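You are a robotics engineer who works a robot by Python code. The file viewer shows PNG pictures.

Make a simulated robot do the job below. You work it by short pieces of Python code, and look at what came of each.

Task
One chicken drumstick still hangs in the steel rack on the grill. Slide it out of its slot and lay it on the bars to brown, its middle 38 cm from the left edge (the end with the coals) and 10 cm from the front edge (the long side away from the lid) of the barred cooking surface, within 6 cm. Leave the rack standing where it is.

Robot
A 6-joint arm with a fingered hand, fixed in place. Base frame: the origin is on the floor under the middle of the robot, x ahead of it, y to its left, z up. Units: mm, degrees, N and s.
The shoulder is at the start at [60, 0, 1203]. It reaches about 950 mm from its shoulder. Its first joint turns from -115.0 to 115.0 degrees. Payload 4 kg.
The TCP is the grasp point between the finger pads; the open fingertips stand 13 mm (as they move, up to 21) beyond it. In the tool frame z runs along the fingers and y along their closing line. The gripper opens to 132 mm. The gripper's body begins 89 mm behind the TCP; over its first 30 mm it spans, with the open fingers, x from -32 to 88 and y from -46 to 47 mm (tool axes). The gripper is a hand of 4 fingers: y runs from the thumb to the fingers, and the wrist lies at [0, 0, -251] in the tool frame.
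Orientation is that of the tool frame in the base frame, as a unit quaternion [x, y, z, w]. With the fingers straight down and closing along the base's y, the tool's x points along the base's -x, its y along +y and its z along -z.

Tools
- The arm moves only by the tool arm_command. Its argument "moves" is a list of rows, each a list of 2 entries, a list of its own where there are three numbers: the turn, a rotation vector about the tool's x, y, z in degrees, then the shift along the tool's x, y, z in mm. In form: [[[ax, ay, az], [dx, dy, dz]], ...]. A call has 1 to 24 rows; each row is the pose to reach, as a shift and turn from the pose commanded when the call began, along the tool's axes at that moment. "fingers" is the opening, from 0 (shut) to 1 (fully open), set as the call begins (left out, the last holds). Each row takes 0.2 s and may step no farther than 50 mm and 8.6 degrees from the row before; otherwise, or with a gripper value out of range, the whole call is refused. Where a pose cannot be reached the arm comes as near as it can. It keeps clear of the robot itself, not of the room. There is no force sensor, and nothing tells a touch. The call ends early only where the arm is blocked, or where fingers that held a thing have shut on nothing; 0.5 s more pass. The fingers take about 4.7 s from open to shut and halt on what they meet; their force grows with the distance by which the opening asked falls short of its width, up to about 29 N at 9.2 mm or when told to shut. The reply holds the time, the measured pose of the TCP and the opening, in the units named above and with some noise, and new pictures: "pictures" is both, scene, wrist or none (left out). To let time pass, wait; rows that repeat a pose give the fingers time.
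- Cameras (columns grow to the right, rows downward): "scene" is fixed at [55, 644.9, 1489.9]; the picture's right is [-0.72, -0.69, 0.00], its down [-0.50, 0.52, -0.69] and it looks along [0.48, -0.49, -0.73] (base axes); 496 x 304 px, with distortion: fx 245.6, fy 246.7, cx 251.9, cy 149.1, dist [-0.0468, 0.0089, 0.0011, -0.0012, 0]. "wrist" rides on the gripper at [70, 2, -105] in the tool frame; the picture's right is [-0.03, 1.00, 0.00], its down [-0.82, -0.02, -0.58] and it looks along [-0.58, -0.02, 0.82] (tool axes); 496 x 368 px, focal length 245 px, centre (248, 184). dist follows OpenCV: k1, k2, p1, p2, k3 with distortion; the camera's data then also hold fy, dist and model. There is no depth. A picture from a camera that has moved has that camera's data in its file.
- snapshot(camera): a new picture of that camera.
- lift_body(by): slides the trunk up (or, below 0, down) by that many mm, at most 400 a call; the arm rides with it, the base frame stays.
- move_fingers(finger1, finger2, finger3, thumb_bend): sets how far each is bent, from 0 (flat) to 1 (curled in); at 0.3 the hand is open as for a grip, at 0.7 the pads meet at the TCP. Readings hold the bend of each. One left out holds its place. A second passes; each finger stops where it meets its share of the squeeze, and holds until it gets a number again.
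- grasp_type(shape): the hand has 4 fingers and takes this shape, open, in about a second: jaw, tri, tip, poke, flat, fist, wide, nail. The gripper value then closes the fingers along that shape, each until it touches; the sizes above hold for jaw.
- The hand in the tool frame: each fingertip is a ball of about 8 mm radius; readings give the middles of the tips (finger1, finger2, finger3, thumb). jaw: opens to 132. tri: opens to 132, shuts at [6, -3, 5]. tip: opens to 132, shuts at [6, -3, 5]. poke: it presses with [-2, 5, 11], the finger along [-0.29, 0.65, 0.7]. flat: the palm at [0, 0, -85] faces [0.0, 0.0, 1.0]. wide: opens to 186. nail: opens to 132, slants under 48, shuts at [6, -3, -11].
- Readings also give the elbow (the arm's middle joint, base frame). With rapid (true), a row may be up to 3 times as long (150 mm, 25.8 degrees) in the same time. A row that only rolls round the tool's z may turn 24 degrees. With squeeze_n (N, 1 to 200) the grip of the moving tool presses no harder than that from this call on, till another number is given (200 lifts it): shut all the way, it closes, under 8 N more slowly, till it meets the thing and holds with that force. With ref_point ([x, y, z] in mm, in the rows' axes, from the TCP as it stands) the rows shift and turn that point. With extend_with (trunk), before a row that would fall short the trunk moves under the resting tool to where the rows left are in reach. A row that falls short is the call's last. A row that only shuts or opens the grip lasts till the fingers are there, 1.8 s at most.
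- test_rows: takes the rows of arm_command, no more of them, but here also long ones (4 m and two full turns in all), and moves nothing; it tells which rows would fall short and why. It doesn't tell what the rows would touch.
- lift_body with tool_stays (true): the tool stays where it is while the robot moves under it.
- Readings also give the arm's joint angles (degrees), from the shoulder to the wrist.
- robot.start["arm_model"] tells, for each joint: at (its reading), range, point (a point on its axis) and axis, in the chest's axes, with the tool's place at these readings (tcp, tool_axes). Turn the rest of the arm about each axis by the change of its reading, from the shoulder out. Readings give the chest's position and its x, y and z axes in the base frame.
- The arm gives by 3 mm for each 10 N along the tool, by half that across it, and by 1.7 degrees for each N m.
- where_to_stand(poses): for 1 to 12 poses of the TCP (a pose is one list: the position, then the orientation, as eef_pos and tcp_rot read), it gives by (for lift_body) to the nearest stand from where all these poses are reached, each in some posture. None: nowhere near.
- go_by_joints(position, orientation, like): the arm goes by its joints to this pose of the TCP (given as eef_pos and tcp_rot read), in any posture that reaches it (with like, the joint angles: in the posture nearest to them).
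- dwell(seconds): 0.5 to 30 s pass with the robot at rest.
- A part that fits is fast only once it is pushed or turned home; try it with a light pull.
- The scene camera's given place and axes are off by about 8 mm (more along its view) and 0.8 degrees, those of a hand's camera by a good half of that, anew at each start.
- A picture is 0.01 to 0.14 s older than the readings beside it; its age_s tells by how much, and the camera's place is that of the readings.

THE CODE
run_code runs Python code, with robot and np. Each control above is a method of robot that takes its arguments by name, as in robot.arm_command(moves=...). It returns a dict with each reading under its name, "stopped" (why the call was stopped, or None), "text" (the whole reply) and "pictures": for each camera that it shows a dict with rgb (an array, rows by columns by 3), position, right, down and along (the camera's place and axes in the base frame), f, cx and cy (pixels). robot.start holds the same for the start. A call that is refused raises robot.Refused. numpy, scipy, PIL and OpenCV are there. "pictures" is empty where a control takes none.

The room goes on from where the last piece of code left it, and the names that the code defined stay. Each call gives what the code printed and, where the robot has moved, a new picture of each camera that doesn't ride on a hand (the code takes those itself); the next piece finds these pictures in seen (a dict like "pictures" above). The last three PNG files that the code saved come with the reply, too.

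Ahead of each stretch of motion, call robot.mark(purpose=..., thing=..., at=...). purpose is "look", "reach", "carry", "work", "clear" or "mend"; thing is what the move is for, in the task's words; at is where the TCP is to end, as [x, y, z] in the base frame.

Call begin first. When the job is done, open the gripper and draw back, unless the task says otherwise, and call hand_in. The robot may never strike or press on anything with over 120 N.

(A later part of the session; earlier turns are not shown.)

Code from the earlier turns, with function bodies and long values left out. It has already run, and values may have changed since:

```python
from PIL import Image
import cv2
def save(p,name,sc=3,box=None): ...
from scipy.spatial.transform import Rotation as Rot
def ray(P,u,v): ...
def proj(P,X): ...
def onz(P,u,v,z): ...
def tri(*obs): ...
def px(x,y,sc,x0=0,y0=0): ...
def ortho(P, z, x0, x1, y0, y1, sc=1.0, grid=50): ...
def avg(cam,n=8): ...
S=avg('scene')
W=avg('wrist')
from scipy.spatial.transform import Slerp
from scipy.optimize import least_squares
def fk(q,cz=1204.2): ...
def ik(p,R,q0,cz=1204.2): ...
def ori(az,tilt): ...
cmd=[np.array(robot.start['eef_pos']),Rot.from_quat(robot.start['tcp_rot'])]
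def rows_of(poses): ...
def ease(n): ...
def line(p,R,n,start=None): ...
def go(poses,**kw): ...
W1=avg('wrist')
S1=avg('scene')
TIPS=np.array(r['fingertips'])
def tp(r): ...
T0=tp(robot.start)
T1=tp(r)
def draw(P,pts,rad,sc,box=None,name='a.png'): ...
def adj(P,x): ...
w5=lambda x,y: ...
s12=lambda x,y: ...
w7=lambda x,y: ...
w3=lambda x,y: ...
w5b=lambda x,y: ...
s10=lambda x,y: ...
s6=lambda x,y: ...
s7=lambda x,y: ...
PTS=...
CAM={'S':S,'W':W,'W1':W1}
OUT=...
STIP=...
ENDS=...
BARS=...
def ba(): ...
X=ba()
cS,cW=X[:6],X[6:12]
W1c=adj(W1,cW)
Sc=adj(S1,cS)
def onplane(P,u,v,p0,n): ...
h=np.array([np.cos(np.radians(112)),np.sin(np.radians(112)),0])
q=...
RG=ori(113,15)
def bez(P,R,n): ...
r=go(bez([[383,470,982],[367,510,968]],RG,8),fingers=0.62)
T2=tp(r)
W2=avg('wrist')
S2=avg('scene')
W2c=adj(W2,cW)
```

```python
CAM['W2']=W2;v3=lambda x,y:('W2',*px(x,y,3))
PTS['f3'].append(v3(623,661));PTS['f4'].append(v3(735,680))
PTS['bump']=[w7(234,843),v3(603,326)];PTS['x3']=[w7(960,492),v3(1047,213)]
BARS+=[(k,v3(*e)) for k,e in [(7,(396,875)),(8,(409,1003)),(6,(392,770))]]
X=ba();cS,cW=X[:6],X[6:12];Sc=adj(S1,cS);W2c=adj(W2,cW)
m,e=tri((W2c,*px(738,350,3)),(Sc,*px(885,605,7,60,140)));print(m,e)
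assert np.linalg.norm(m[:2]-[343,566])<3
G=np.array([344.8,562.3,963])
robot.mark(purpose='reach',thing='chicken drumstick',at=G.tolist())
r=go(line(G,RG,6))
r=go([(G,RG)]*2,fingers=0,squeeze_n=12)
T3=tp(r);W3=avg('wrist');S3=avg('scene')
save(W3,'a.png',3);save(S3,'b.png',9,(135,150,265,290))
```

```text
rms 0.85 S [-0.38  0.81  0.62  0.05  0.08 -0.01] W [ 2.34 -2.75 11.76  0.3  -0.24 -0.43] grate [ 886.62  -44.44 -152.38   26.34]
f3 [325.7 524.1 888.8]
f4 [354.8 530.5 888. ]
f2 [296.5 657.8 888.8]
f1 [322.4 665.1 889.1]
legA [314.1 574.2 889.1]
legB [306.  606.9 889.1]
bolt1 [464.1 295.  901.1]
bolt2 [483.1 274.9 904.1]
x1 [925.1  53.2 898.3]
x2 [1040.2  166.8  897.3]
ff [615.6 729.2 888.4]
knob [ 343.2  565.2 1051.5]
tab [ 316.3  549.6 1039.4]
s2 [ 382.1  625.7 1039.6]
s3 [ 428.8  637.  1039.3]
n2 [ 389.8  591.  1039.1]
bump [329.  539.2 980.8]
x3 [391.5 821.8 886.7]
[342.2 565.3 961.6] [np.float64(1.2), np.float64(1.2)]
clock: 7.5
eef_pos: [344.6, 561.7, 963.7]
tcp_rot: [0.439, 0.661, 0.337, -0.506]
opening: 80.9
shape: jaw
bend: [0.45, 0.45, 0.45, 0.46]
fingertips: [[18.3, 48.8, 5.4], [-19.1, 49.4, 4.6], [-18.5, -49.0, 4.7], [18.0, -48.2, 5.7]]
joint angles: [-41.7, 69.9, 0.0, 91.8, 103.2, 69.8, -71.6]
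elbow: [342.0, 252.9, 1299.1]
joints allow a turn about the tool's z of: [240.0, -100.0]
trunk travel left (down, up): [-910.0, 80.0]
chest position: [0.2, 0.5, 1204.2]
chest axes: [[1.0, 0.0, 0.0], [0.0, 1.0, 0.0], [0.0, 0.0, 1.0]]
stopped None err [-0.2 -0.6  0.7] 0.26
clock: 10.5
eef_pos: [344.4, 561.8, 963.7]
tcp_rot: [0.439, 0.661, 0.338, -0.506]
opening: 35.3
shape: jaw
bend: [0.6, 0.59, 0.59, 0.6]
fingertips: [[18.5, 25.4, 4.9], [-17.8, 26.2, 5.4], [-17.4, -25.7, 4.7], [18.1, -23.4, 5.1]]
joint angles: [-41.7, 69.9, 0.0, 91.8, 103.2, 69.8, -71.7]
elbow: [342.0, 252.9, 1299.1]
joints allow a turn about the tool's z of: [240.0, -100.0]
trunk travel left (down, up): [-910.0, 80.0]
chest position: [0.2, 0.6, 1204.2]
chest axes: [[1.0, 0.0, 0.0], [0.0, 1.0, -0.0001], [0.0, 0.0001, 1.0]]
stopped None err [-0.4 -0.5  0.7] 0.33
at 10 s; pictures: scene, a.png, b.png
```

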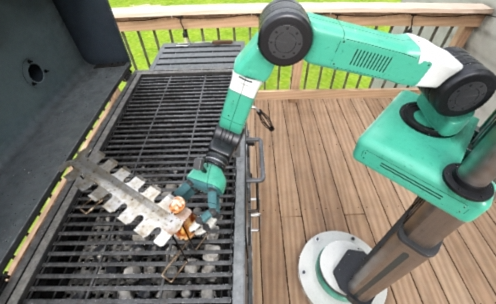

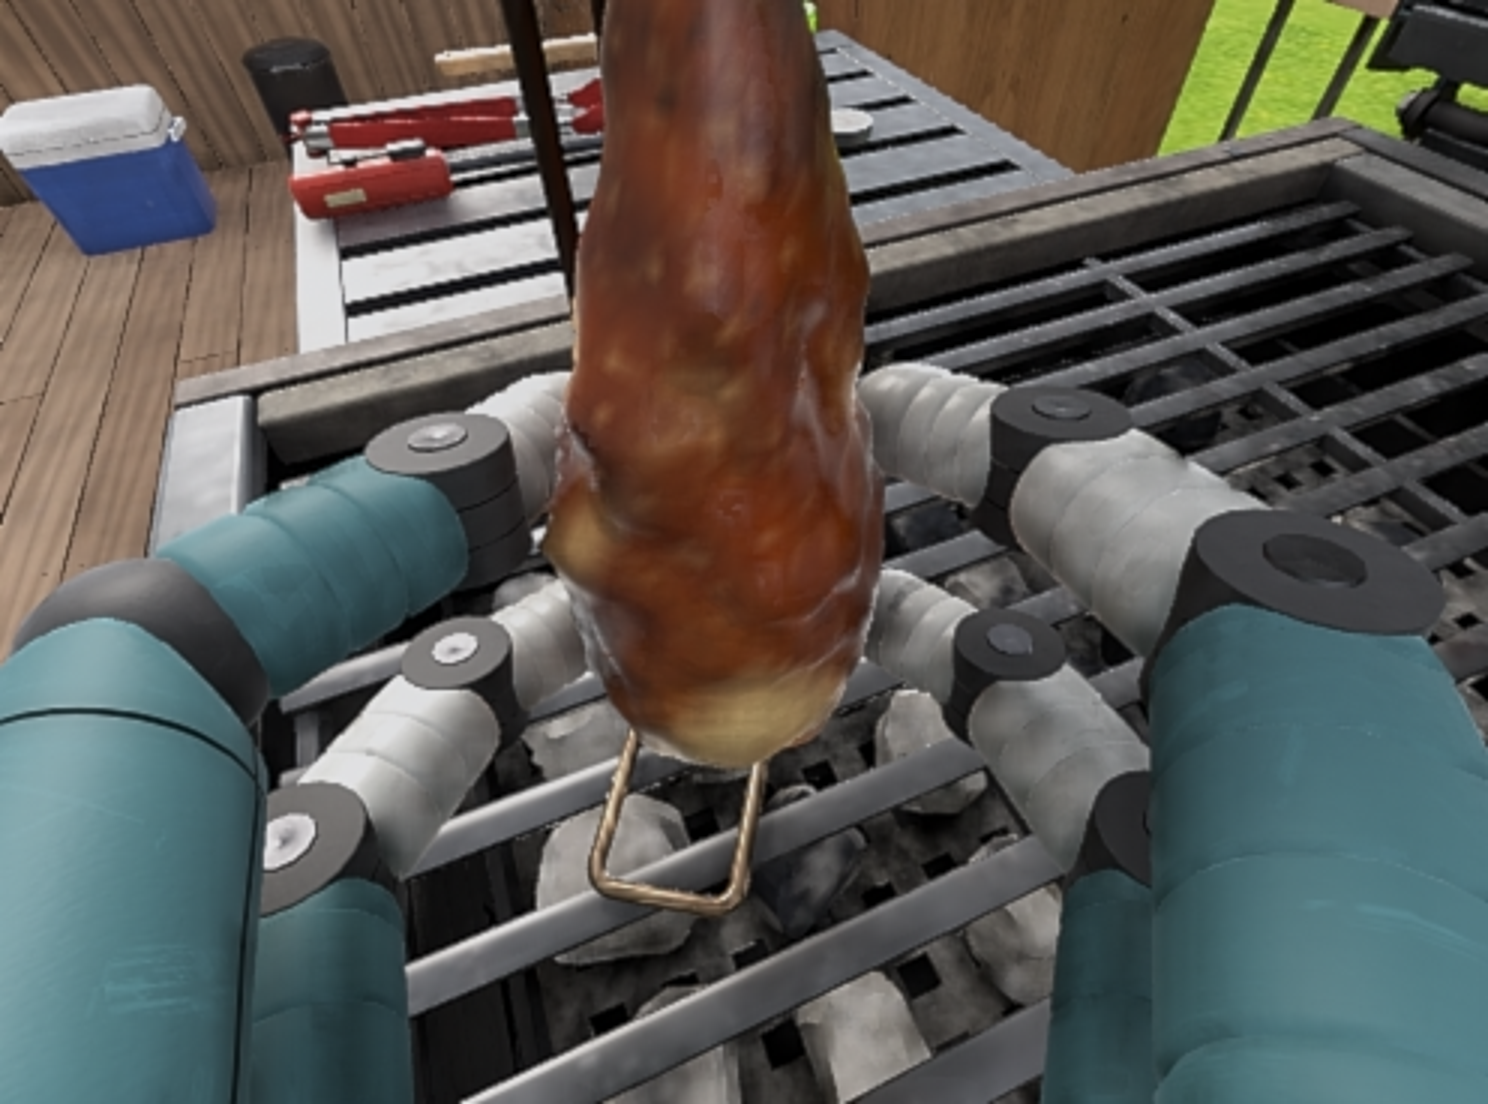

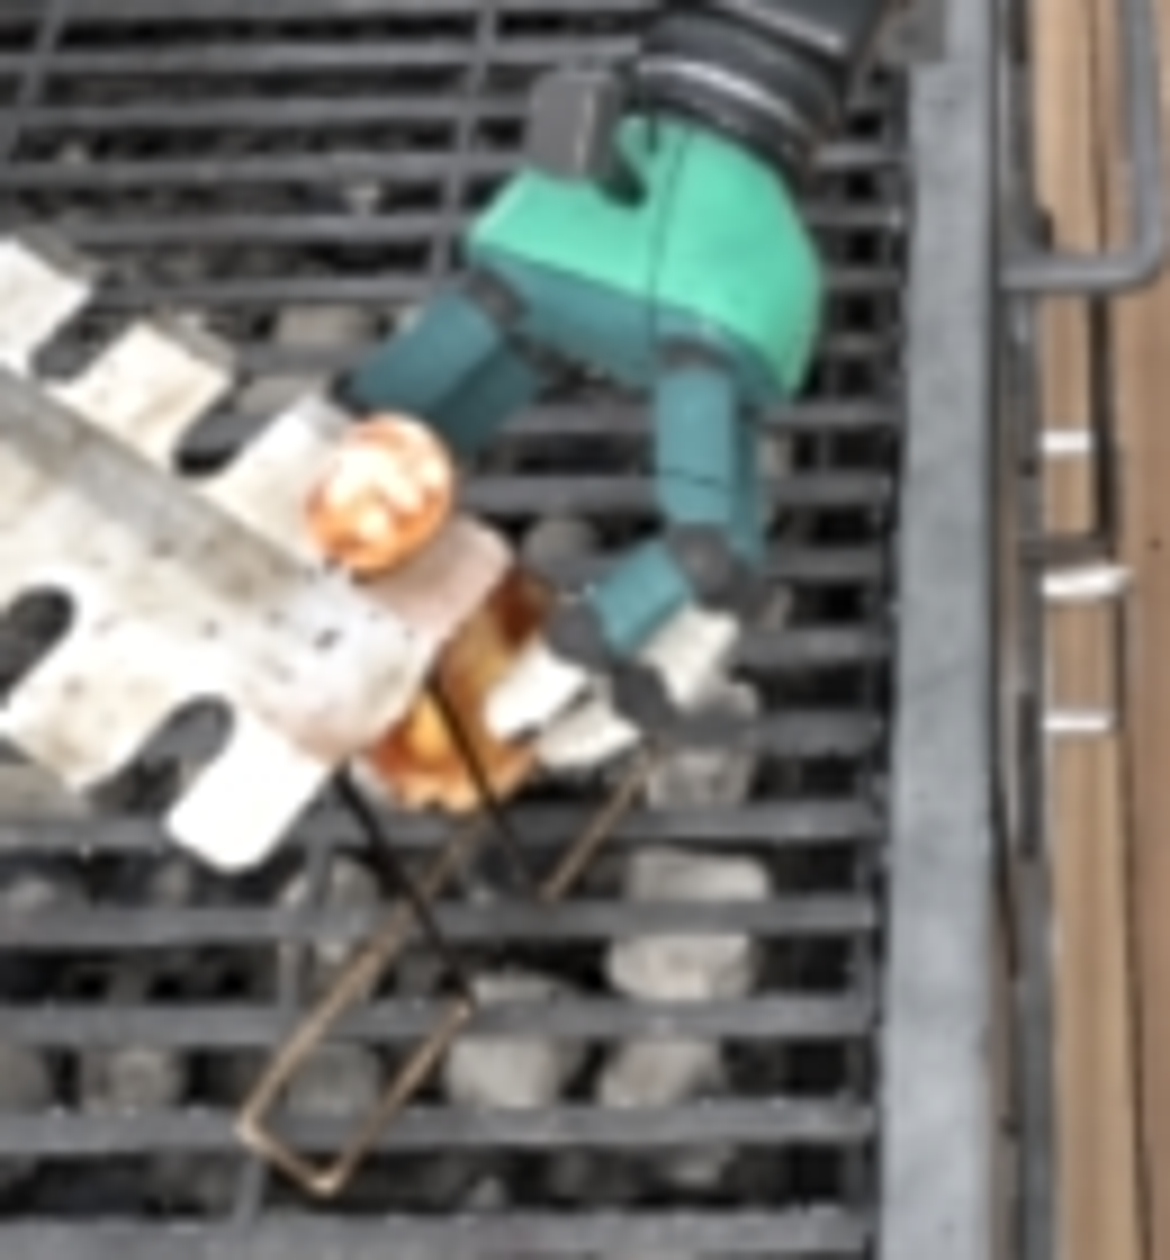

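```python
out=np.array([0.225,-0.974,0])
ps=[(G+out*s+[0,0,dz],RG) for s,dz in [(1,2),(4,3.5),(8,4),(13,4.5),(18,4.5),(24,4.5),(32,4.5),(42,5),(52,5),(60,5)]]
robot.mark(purpose='work',thing='chicken drumstick',at=ps[-1][0].round(1).tolist())
r=go(ps)
T4=tp(r);W4=avg('wrist');S4=avg('scene')
save(W4,'a.png',3);save(S4,'b.png',9,(135,150,265,290))
```

```text
clock: 13.0
eef_pos: [357.0, 501.5, 968.0]
tcp_rot: [0.439, 0.661, 0.338, -0.506]
opening: 35.6
shape: jaw
bend: [0.6, 0.59, 0.59, 0.6]
fingertips: [[18.5, 25.4, 4.9], [-17.8, 26.2, 5.4], [-17.4, -25.7, 4.7], [18.1, -23.4, 5.1]]
joint angles: [-35.4, 67.7, 0.0, 98.9, 98.7, 72.4, -76.4]
elbow: [363.4, 216.7, 1314.4]
joints allow a turn about the tool's z of: [240.0, -90.0]
trunk travel left (down, up): [-910.0, 80.0]
chest position: [0.2, 0.7, 1204.2]
chest axes: [[1.0, 0.0, 0.0], [0.0, 1.0, -0.0002], [0.0, 0.0002, 1.0]]
stopped None err [-1.3 -2.4  0. ] 0.33
at 13 s; pictures: scene, a.png, b.png
```

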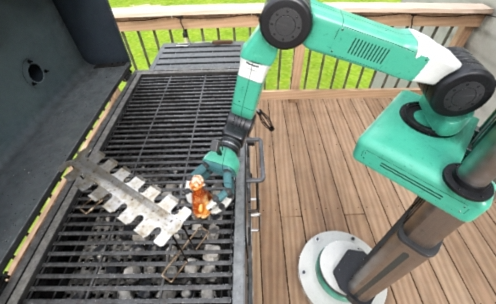

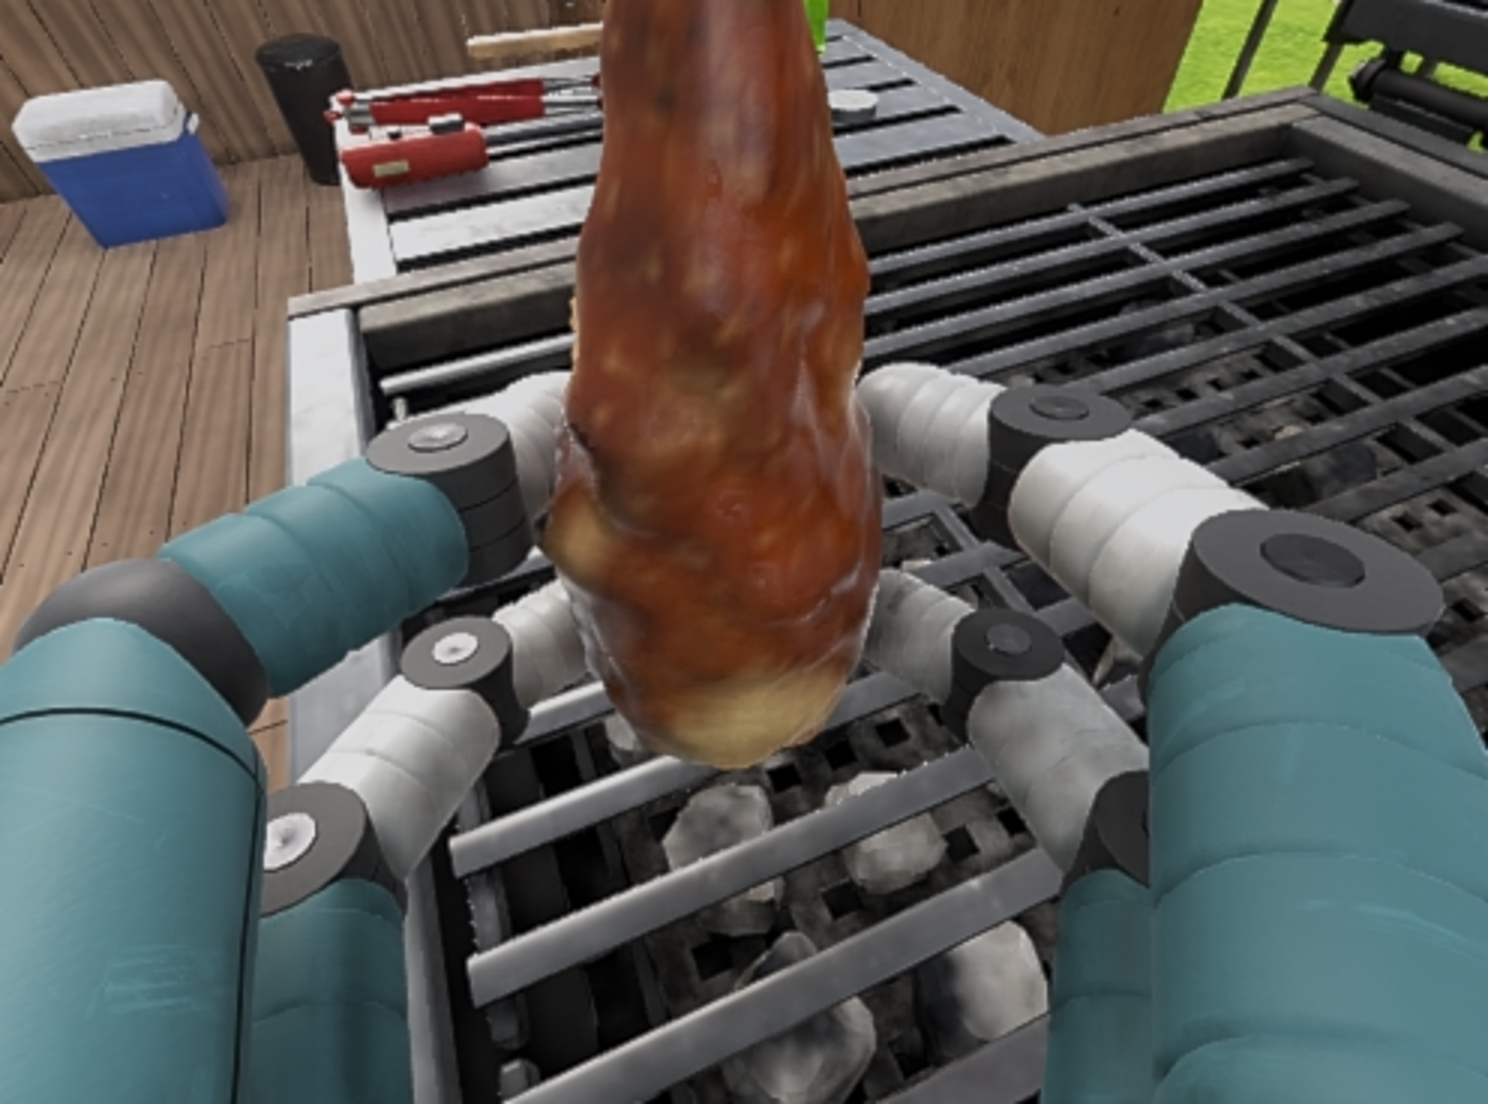

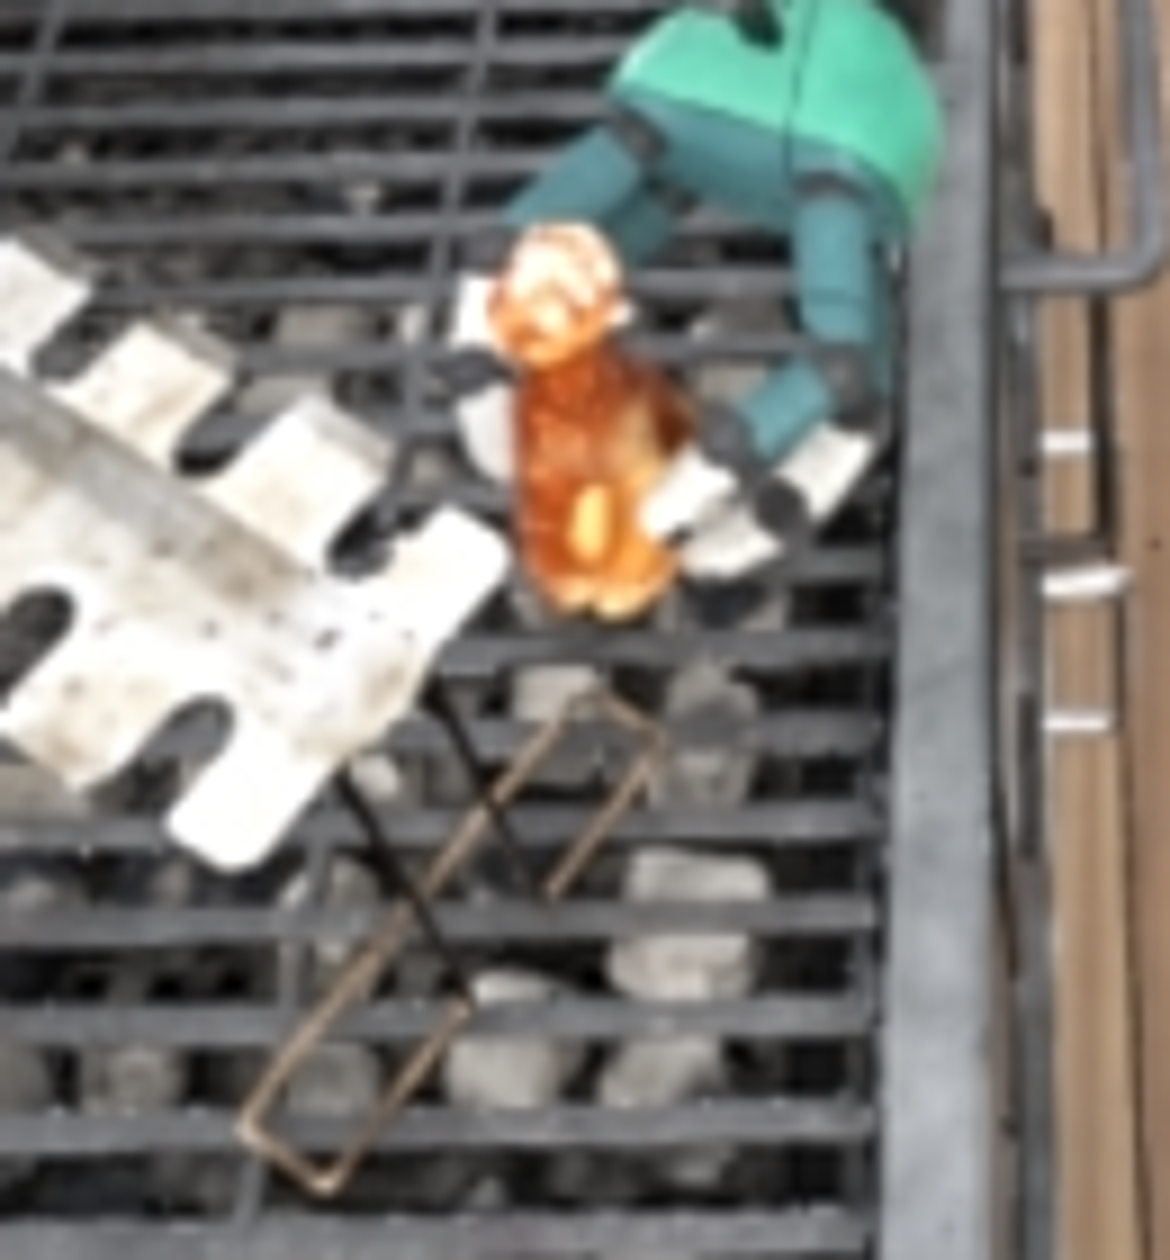

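```python
W1c=adj(W1,cW);W4c=adj(W4,cW);S4c=adj(S4,cS);ZG=X[12]
E=np.array([onz(W1c,*px(*e,3),ZG) for e in ENDS]);E0=E[0]
th=np.radians(-44.5);eu=np.array([np.cos(th),np.sin(th),0]);ev=np.array([-np.sin(th),np.cos(th),0]);ez=np.array([0,0,1.])
uv=lambda p:np.array([(p-E0)@eu,(p-E0)@ev,p[2]]).round(1)
print('E0',E0,uv(E[-1]))
print('rim inner corner',uv(tri((W1c,*px(430,313,3)),(W4c,*px(358,308,3)),(adj(W3,cW),*px(253,396,3)))[0]))
print('bar0 far end',uv(onz(W4c,*px(1308,162,3),ZG)))
print('front rim inner',uv(onz(S4c,*px(885,900,9,135,150),900)),uv(onz(S4c,*px(912,100,9,135,150),900)))
c=np.array([355.5,505,0]);hh=c-S4c['position'];hh[2]=0;hh/=np.linalg.norm(hh);lat=np.cross(hh,ez)
for p in [(515,400),(515,500),(525,560),(560,605),(620,615),(675,575),(692,420),(655,375),(555,292)]:
    a=onplane(S4c,*px(*p,9,135,150),c,hh);print(p,((a-c)@lat).round(1),a[2].round(1))
H=E0+eu*368+ev*76;H[2]=945
RH=ori(45.5,105)
path=bez([[385,420,1000],[H[0]-15,H[1]+5,1000],H],RH,18)
q=np.array(r['joint angles']);kn=RG.inv().apply([-1.5,3,89]);n=np.array([.225,-.974,0])
for p,R in path:
    q,e=ik(p,R,q);k=p+R.apply(kn);cam=p+R.apply([88,0,-105]);print(p.round(),q.round(),round(e,1),'knob',k.round(),((k-[322,596,0])@n).round(),'cam',((cam-[322,596,0])@n).round())
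print(robot.test_rows(moves=rows_of(path))['text'])
```

```text
E0 [173.84445217 589.2500214  886.61574273] [316.2  -1.7 886.6]
rim inner corner [-32.   -1.6 901.7]
bar0 far end [  3.3 458.8 886.6]
front rim inner [103.9  -5.  900. ] [382.9  -7.8 900. ]
(515, 400) -15.8 1021.2
(515, 500) -23.6 978.1
(525, 560) -26.2 948.4
(560, 605) -21.3 919.9
(620, 615) -6.3 904.0
(675, 575) 11.5 915.7
(692, 420) 25.6 988.9
(655, 375) 18.9 1013.6
(555, 292) 0.5 1058.5
[361. 496. 971.] [-35.  66.   0. 101.  99.  70. -74.] 0.0 knob [ 361.  504. 1060.] 99.0 cam 179.0
[365. 486. 974.] [-35.  63.  -0. 104.  99.  67. -72.] 0.0 knob [ 366.  500. 1062.] 104.0 cam 182.0
[370. 476. 978.] [-34.  60.  -0. 106.  99.  62. -69.] 0.0 knob [ 373.  496. 1065.] 109.0 cam 185.0
[377. 465. 982.] [-34.  57.   0. 108.  98.  58. -64.] 0.0 knob [ 383.  492. 1066.] 115.0 cam 188.0
[385. 454. 985.] [-34.  54.  -0. 109.  96.  52. -58.] 0.0 knob [ 394.  489. 1066.] 121.0 cam 191.0
[395. 443. 987.] [-34.  51.   0. 110.  93.  47. -50.] 0.0 knob [ 408.  485. 1065.] 127.0 cam 192.0
[406. 433. 989.] [-34.  49.  -0. 109.  87.  41. -39.] 0.0 knob [ 422.  482. 1061.] 133.0 cam 193.0
[417. 423. 990.] [-35.  47.  -0. 107.  78.  37. -25.] 0.0 knob [ 438.  479. 1056.] 140.0 cam 193.0
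[428. 415. 989.] [-35.  47.  -0. 104.  66.  33.  -8.] 0.0 knob [ 455.  477. 1048.] 146.0 cam 192.0
[440. 408. 987.] [-36.  47.   0. 101.  51.  32.  11.] 0.0 knob [ 472.  474. 1038.] 153.0 cam 191.0
[450. 402. 984.] [-37.  48.   0.  96.  37.  34.  30.] 0.0 knob [ 488.  471. 1027.] 159.0 cam 189.0
[460. 397. 980.] [-38.  49.  -0.  91.  25.  38.  46.] 0.0 knob [ 502.  468. 1015.] 166.0 cam 188.0
[469. 393. 975.] [-39.  52.  -0.  85.  16.  43.  58.] 0.0 knob [ 515.  464. 1001.] 172.0 cam 186.0
[476. 391. 969.] [-40.  55.  -0.  79.  10.  49.  68.] 0.0 knob [527. 461. 988.] 177.0 cam 185.0
[481. 388. 963.] [-41.  58.   0.  73.   6.  55.  75.] 0.0 knob [536. 458. 974.] 183.0 cam 184.0
[485. 387. 956.] [-41.  61.  -0.  68.   3.  61.  80.] 0.0 knob [543. 454. 962.] 188.0 cam 183.0
[488. 386. 950.] [-42.  64.   0.  62.   0.  66.  84.] 0.0 knob [548. 452. 951.] 192.0 cam 183.0
[490. 386. 945.] [-42.  67.  -0.  57.  -1.  71.  87.] 0.0 knob [552. 449. 942.] 195.0 cam 182.0
every row is in reach
fingertips at the last pose, as now bent (base frame): [[519.0, 378.0, 935.0], [495.0, 353.0, 944.0], [458.0, 389.0, 944.0], [484.0, 413.0, 935.0]]
at 13 s; pictures: scene
```

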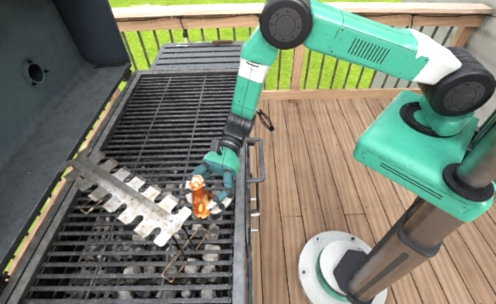

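```python
H=E0+eu*360+ev*74;H[2]=948
path=bez([[385,420,1000],[H[0]-15,H[1]+5,1000],H],RH,20)
robot.mark(purpose='carry',thing='chicken drumstick',at=H.round(1).tolist())
r=go(path)
T5=tp(r);W5=avg('wrist');S5=avg('scene')
save(W5,'a.png',3);save(S5,'b.png',11,(150,100,260,205))
```

```text
clock: 17.4
eef_pos: [481.6, 386.4, 946.5]
tcp_rot: [0.915, 0.381, -0.121, 0.052]
opening: 35.7
shape: jaw
bend: [0.6, 0.59, 0.59, 0.6]
fingertips: [[18.5, 25.4, 4.9], [-17.8, 26.2, 5.4], [-17.4, -25.7, 4.7], [18.1, -23.4, 5.1]]
joint angles: [-42.9, 65.6, 0.0, 59.2, -0.9, 70.4, 88.2]
elbow: [331.5, 253.0, 1330.5]
joints allow a turn about the tool's z of: [80.0, -260.0]
trunk travel left (down, up): [-910.0, 80.0]
chest position: [0.1, 0.4, 1204.2]
chest axes: [[1.0, 0.0, 0.0001], [0.0, 1.0, 0.0001], [-0.0001, -0.0001, 1.0]]
stopped None err [-0.9 -3.3 -1.5] 0.34
at 17 s; pictures: scene, a.png, b.png
```

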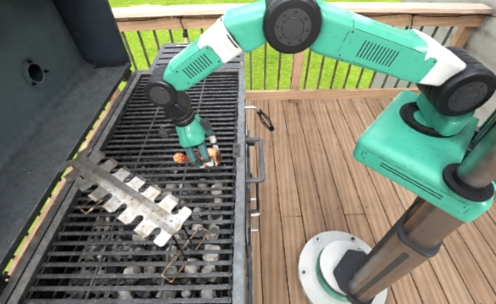

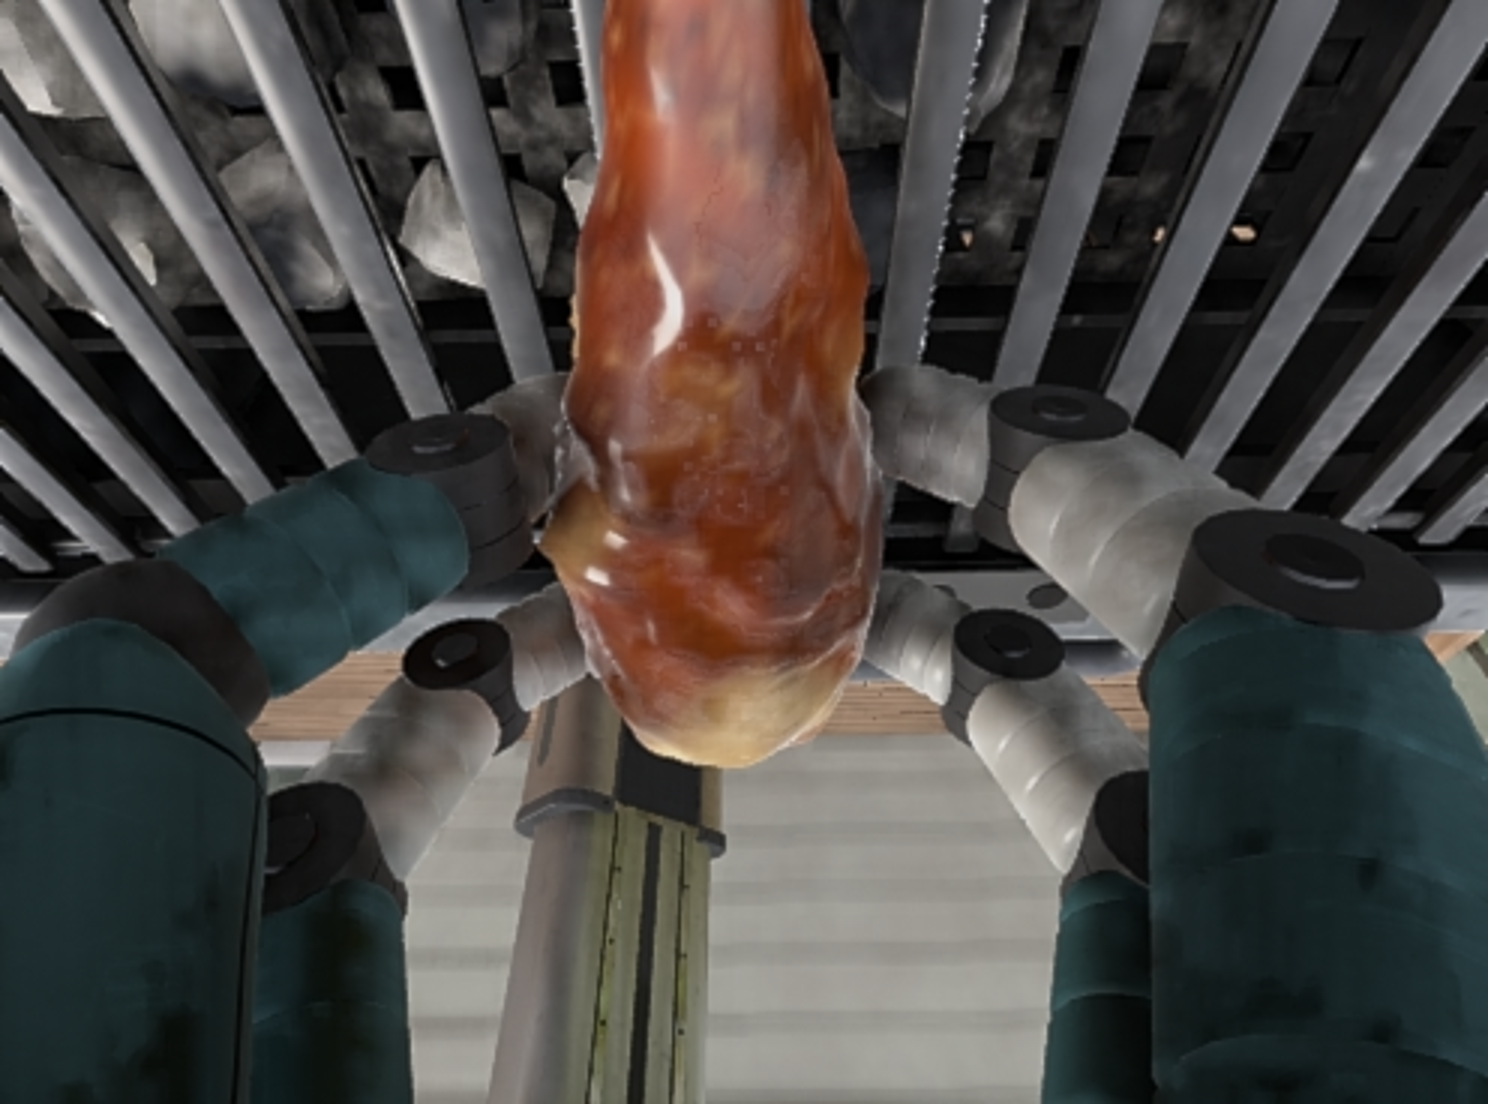

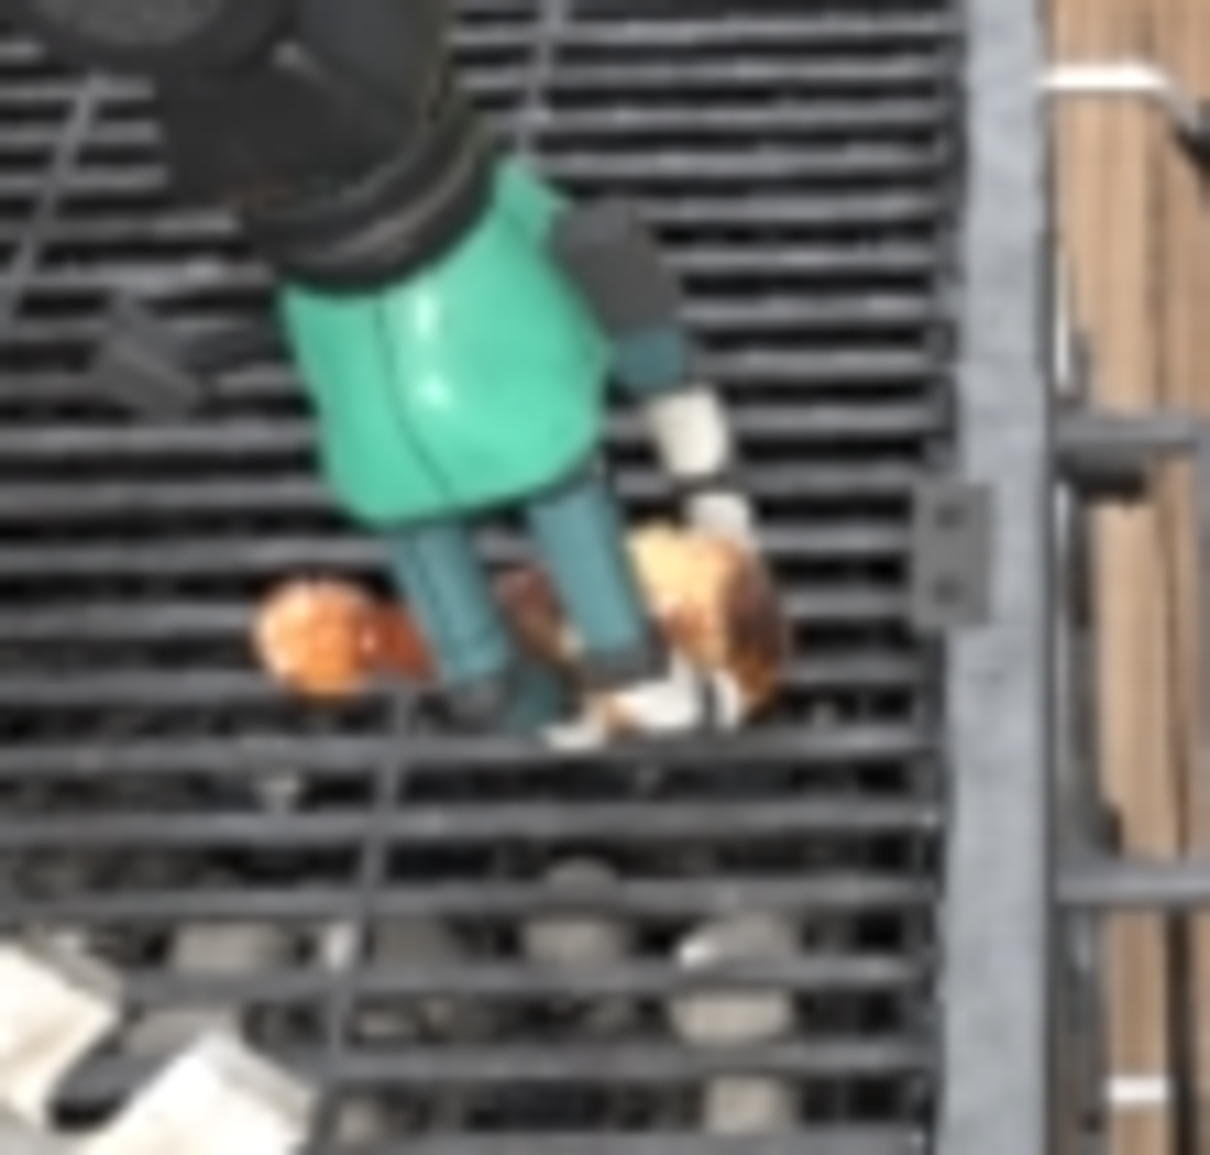

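```python
W5c=adj(W5,cW);S5c=adj(S5,cS)
print('tcp',uv(T5[0]))
for z in (882,886.6,892):
    print(z,[uv(onz(W5c,*px(x,200,3),z))[0] for x in (40,190,330,476,928,1075,1210,1350)])
c=T5[0]+[0,0,-3];d=c-S5c['position'];d-=ev*(d@ev);d/=np.linalg.norm(d);upd=np.cross(d,ev);upd*=np.sign(upd[2]);print('up dir u,z',upd@eu,upd[2])
for p in [(252,630),(320,582),(320,698),(520,568),(660,527),(730,535),(790,630),(745,720),(615,735)]:
    a=onplane(S5c,*px(*p,11,150,100),c,d);print(p,uv(a),((a-c)@upd).round(1))
# knob in tool frame from two scene views
def totool(P,T):
    Q=dict(P);Ri=T[1].inv();Q['position']=Ri.apply(P['position']-T[0])
    for k in ('right','down','along'):Q[k]=Ri.apply(P[k])
    return Q
k,e=tri((totool(S4c,T4),*px(555,292,9,135,150)),(totool(S5c,T5),*px(318,638,11,150,100)));print('knob',k,e,uv(T5[0]+T5[1].apply(k)))
k,e=tri((totool(W5c,T5),*px(745,710,3)),(totool(S5c,T5),*px(675,560,11,150,100)));print('pale',k,e,uv(T5[0]+T5[1].apply(k)))
```

```text
tcp [361.7  71.  946.5]
882 [np.float64(233.1), np.float64(260.9), np.float64(286.9), np.float64(314.1), np.float64(398.3), np.float64(425.8), np.float64(451.0), np.float64(477.2)]
886.6 [np.float64(237.5), np.float64(264.4), np.float64(289.5), np.float64(315.8), np.float64(397.2), np.float64(423.8), np.float64(448.2), np.float64(473.5)]
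892 [np.float64(242.6), np.float64(268.5), np.float64(292.6), np.float64(317.8), np.float64(395.9), np.float64(421.4), np.float64(444.8), np.float64(469.1)]
up dir u,z 0.7468571487153104 0.6649845106563284
(252, 630) [363.9 177.8 945.4] 2.9
(320, 582) [373.2 159.3 953.8] 15.4
(320, 698) [350.  159.7 933.1] -15.7
(520, 568) [375.2 105.3 955.5] 18.1
(660, 527) [382.8  67.4 962.3] 28.3
(730, 535) [380.9  48.6 960.6] 25.8
(790, 630) [361.6  32.9 943.5] -0.1
(745, 720) [343.8  45.4 927.6] -23.9
(615, 735) [341.4  80.4 925.4] -27.2
knob [ 86.9   0.3 -20.4] [np.float64(0.2), np.float64(0.2)] [362.4 160.2 943.5]
pale [-15.4   1.9 -19.1] [np.float64(0.7), np.float64(0.7)] [363.5  61.1 969. ]
at 17 s; pictures: none, as the robot has not moved
```

```python
RL=Rot.from_rotvec(ev*np.radians(6))*ori(45.5,110.5)
print('wrist lean along u',(-RL.apply([0,0,1]))@eu)
L=E0+eu*357+ev*75;L[2]=916.5
path=line(L,RL,7)
t=robot.test_rows(moves=rows_of(path))['text'];print(t)
assert 'every row is in reach' in t
robot.mark(purpose='carry',thing='chicken drumstick',at=L.round(1).tolist())
r=go(path)
T6=tp(r);W6=avg('wrist');S6=avg('scene');print(uv(T6[0]))
def shift(A,B,box):
    x0,y0,x1,y1=box;g=lambda P:cv2.cvtColor(P['rgb'][y0:y1,x0:x1],cv2.COLOR_RGB2GRAY).astype(np.float32)
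    return np.round(cv2.phaseCorrelate(g(A),g(B),cv2.createHanningWindow((x1-x0,y1-y0),cv2.CV_32F))[0],2)
print(shift(W5,W6,(205,10,270,90)),shift(W5,W6,(200,130,280,230)))
save(W6,'a.png',3);save(S6,'b.png',11,(150,100,260,205))
```

```text
wrist lean along u 0.09790890452768371
every row is in reach
fingertips at the last pose, as now bent (base frame): [[509.0, 386.0, 902.0], [487.0, 360.0, 915.0], [450.0, 396.0, 920.0], [474.0, 420.0, 907.0]]
clock: 19.2
eef_pos: [479.8, 391.3, 917.1]
tcp_rot: [0.903, 0.388, -0.186, 0.023]
opening: 35.5
shape: jaw
bend: [0.6, 0.6, 0.59, 0.6]
fingertips: [[18.5, 25.4, 4.9], [-17.8, 26.2, 5.4], [-17.4, -25.7, 4.7], [18.1, -23.4, 5.1]]
joint angles: [-41.2, 74.9, 0.0, 45.1, 4.1, 81.1, 83.3]
elbow: [349.9, 253.8, 1269.3]
joints allow a turn about the tool's z of: [90.0, -250.0]
trunk travel left (down, up): [-910.0, 80.0]
chest position: [-0.0, 0.5, 1204.3]
chest axes: [[1.0, 0.0, 0.0002], [0.0, 1.0, 0.0], [-0.0002, 0.0, 1.0]]
stopped None err [-1.2 -1.2  0.6] 0.33
[357.   73.3 917.1]
[-1.19  0.57] [-0.47  0.57]
at 19 s; pictures: scene, a.png, b.png
```

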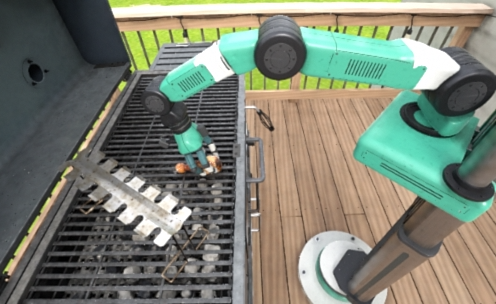

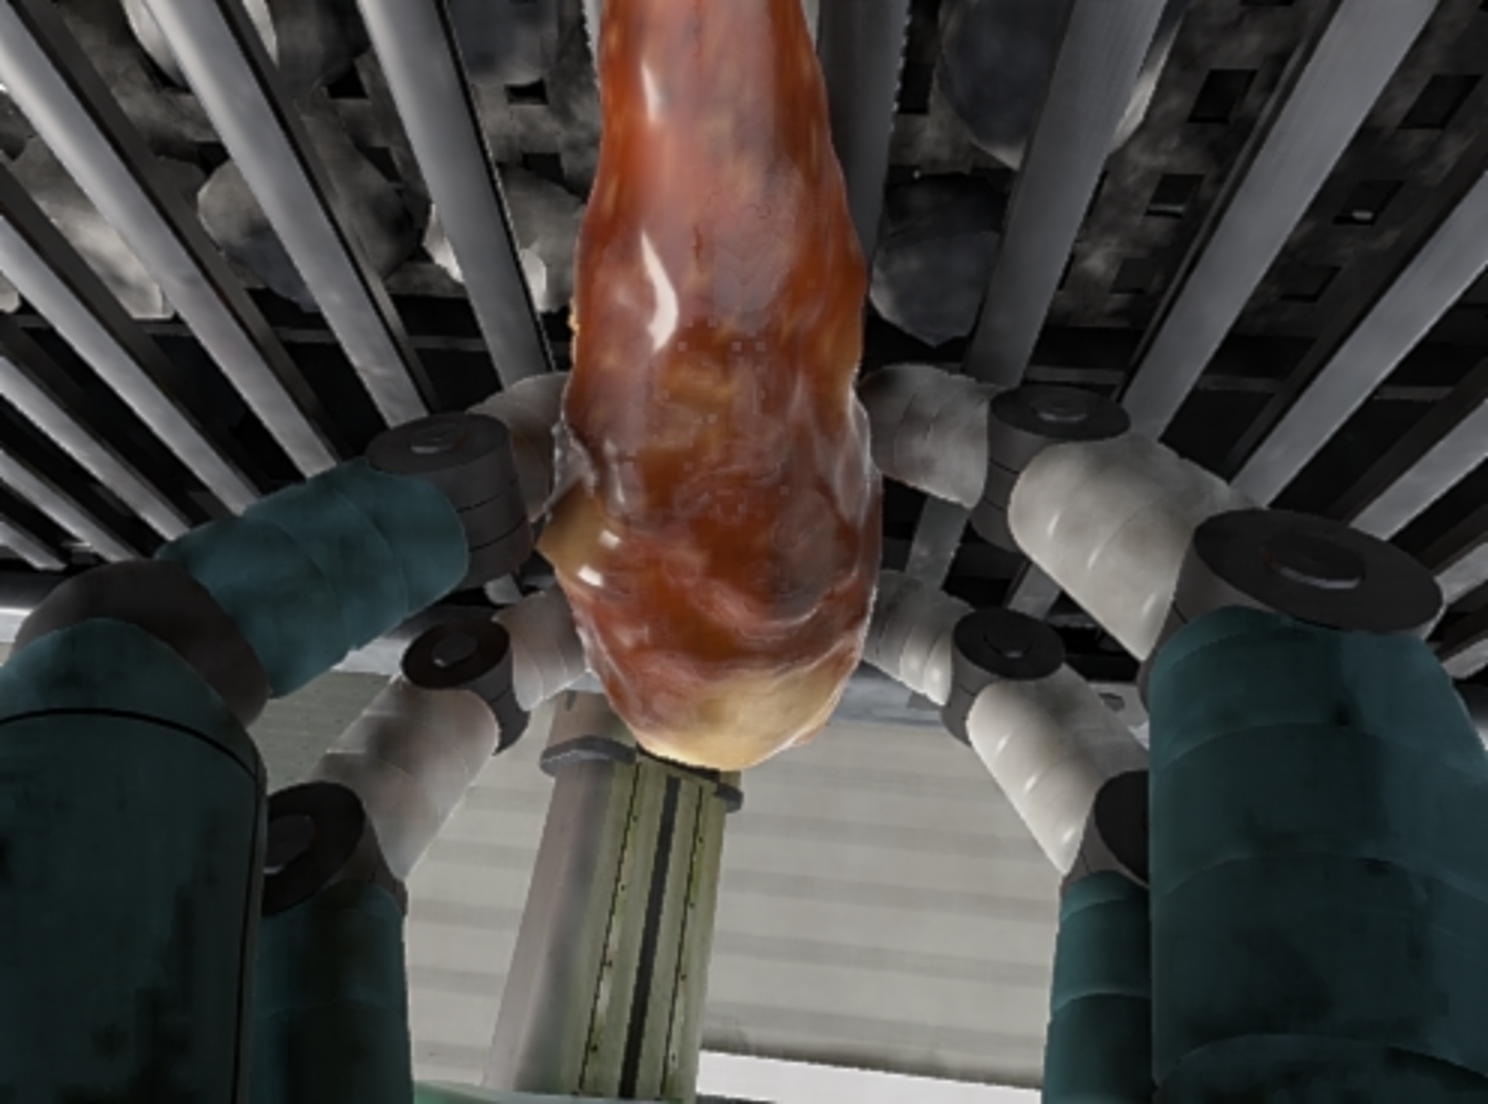

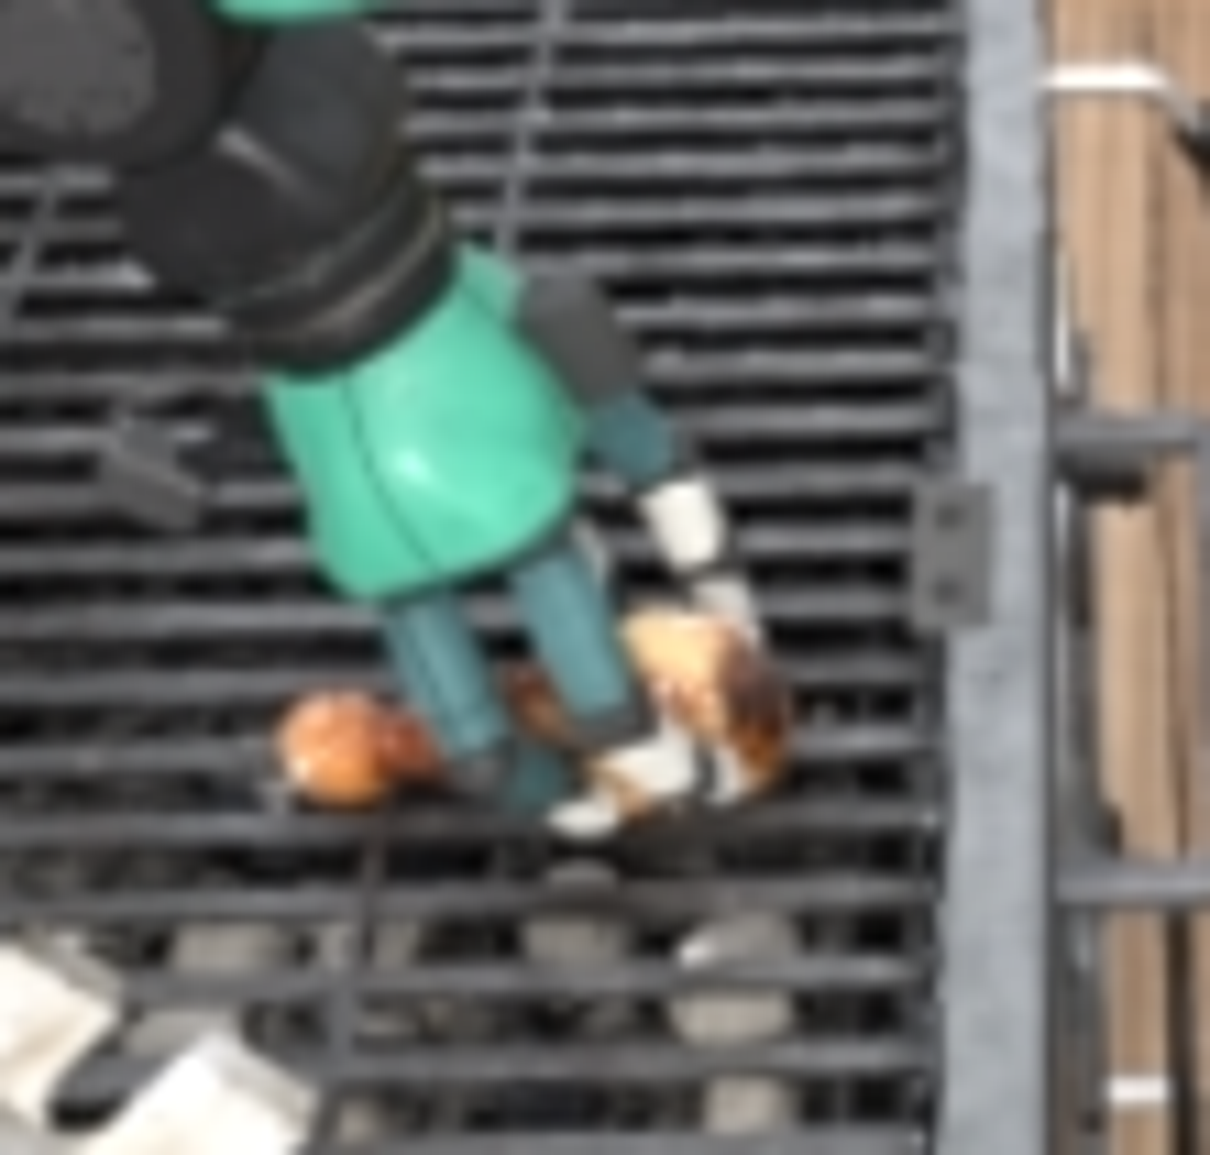

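```python
L2=L-[0,0,3]
robot.mark(purpose='carry',thing='chicken drumstick',at=L2.round(1).tolist())
r=go(line(L2,RL,2))
robot.mark(purpose='clear',thing='chicken drumstick',at=L2.round(1).tolist())
r=go([(L2,RL)],fingers=0.56)
T7=tp(r);W7=avg('wrist');S7=avg('scene')
save(W7,'a.png',3);save(S7,'b.png',11,(150,100,260,205))
```

```text
clock: 19.8
eef_pos: [480.6, 391.4, 917.2]
tcp_rot: [0.902, 0.389, -0.184, 0.022]
opening: 35.5
shape: jaw
bend: [0.6, 0.6, 0.59, 0.6]
fingertips: [[18.5, 25.4, 4.9], [-17.9, 24.6, 5.3], [-17.4, -25.7, 4.7], [18.1, -23.4, 5.1]]
joint angles: [-41.2, 75.1, 0.0, 44.9, 4.1, 81.1, 83.2]
elbow: [351.8, 254.7, 1268.7]
joints allow a turn about the tool's z of: [90.0, -250.0]
trunk travel left (down, up): [-910.0, 80.0]
chest position: [-0.9, -0.4, 1202.6]
chest axes: [[1.0, 0.0, 0.0006], [0.0, 1.0, 0.0001], [-0.0006, -0.0001, 1.0]]
stopped None err [-0.4 -1.1  3.7] 0.12
clock: 21.3
eef_pos: [480.4, 390.6, 913.0]
tcp_rot: [0.903, 0.388, -0.185, 0.024]
opening: 74.7
shape: jaw
bend: [0.47, 0.48, 0.48, 0.48]
fingertips: [[17.8, 47.1, 5.2], [-17.7, 44.2, 4.9], [-17.8, -44.7, 5.2], [17.4, -44.7, 4.4]]
joint angles: [-41.1, 75.3, 0.0, 45.0, 4.0, 80.8, 83.2]
elbow: [351.5, 254.3, 1267.8]
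joints allow a turn about the tool's z of: [90.0, -250.0]
trunk travel left (down, up): [-910.0, 80.0]
chest position: [-0.3, -0.0, 1203.3]
chest axes: [[1.0, 0.0, 0.0], [0.0, 1.0, 0.0], [0.0, 0.0, 1.0]]
stopped None err [-0.6 -1.9 -0.5] 0.35
at 21 s; pictures: scene, a.png, b.png
```

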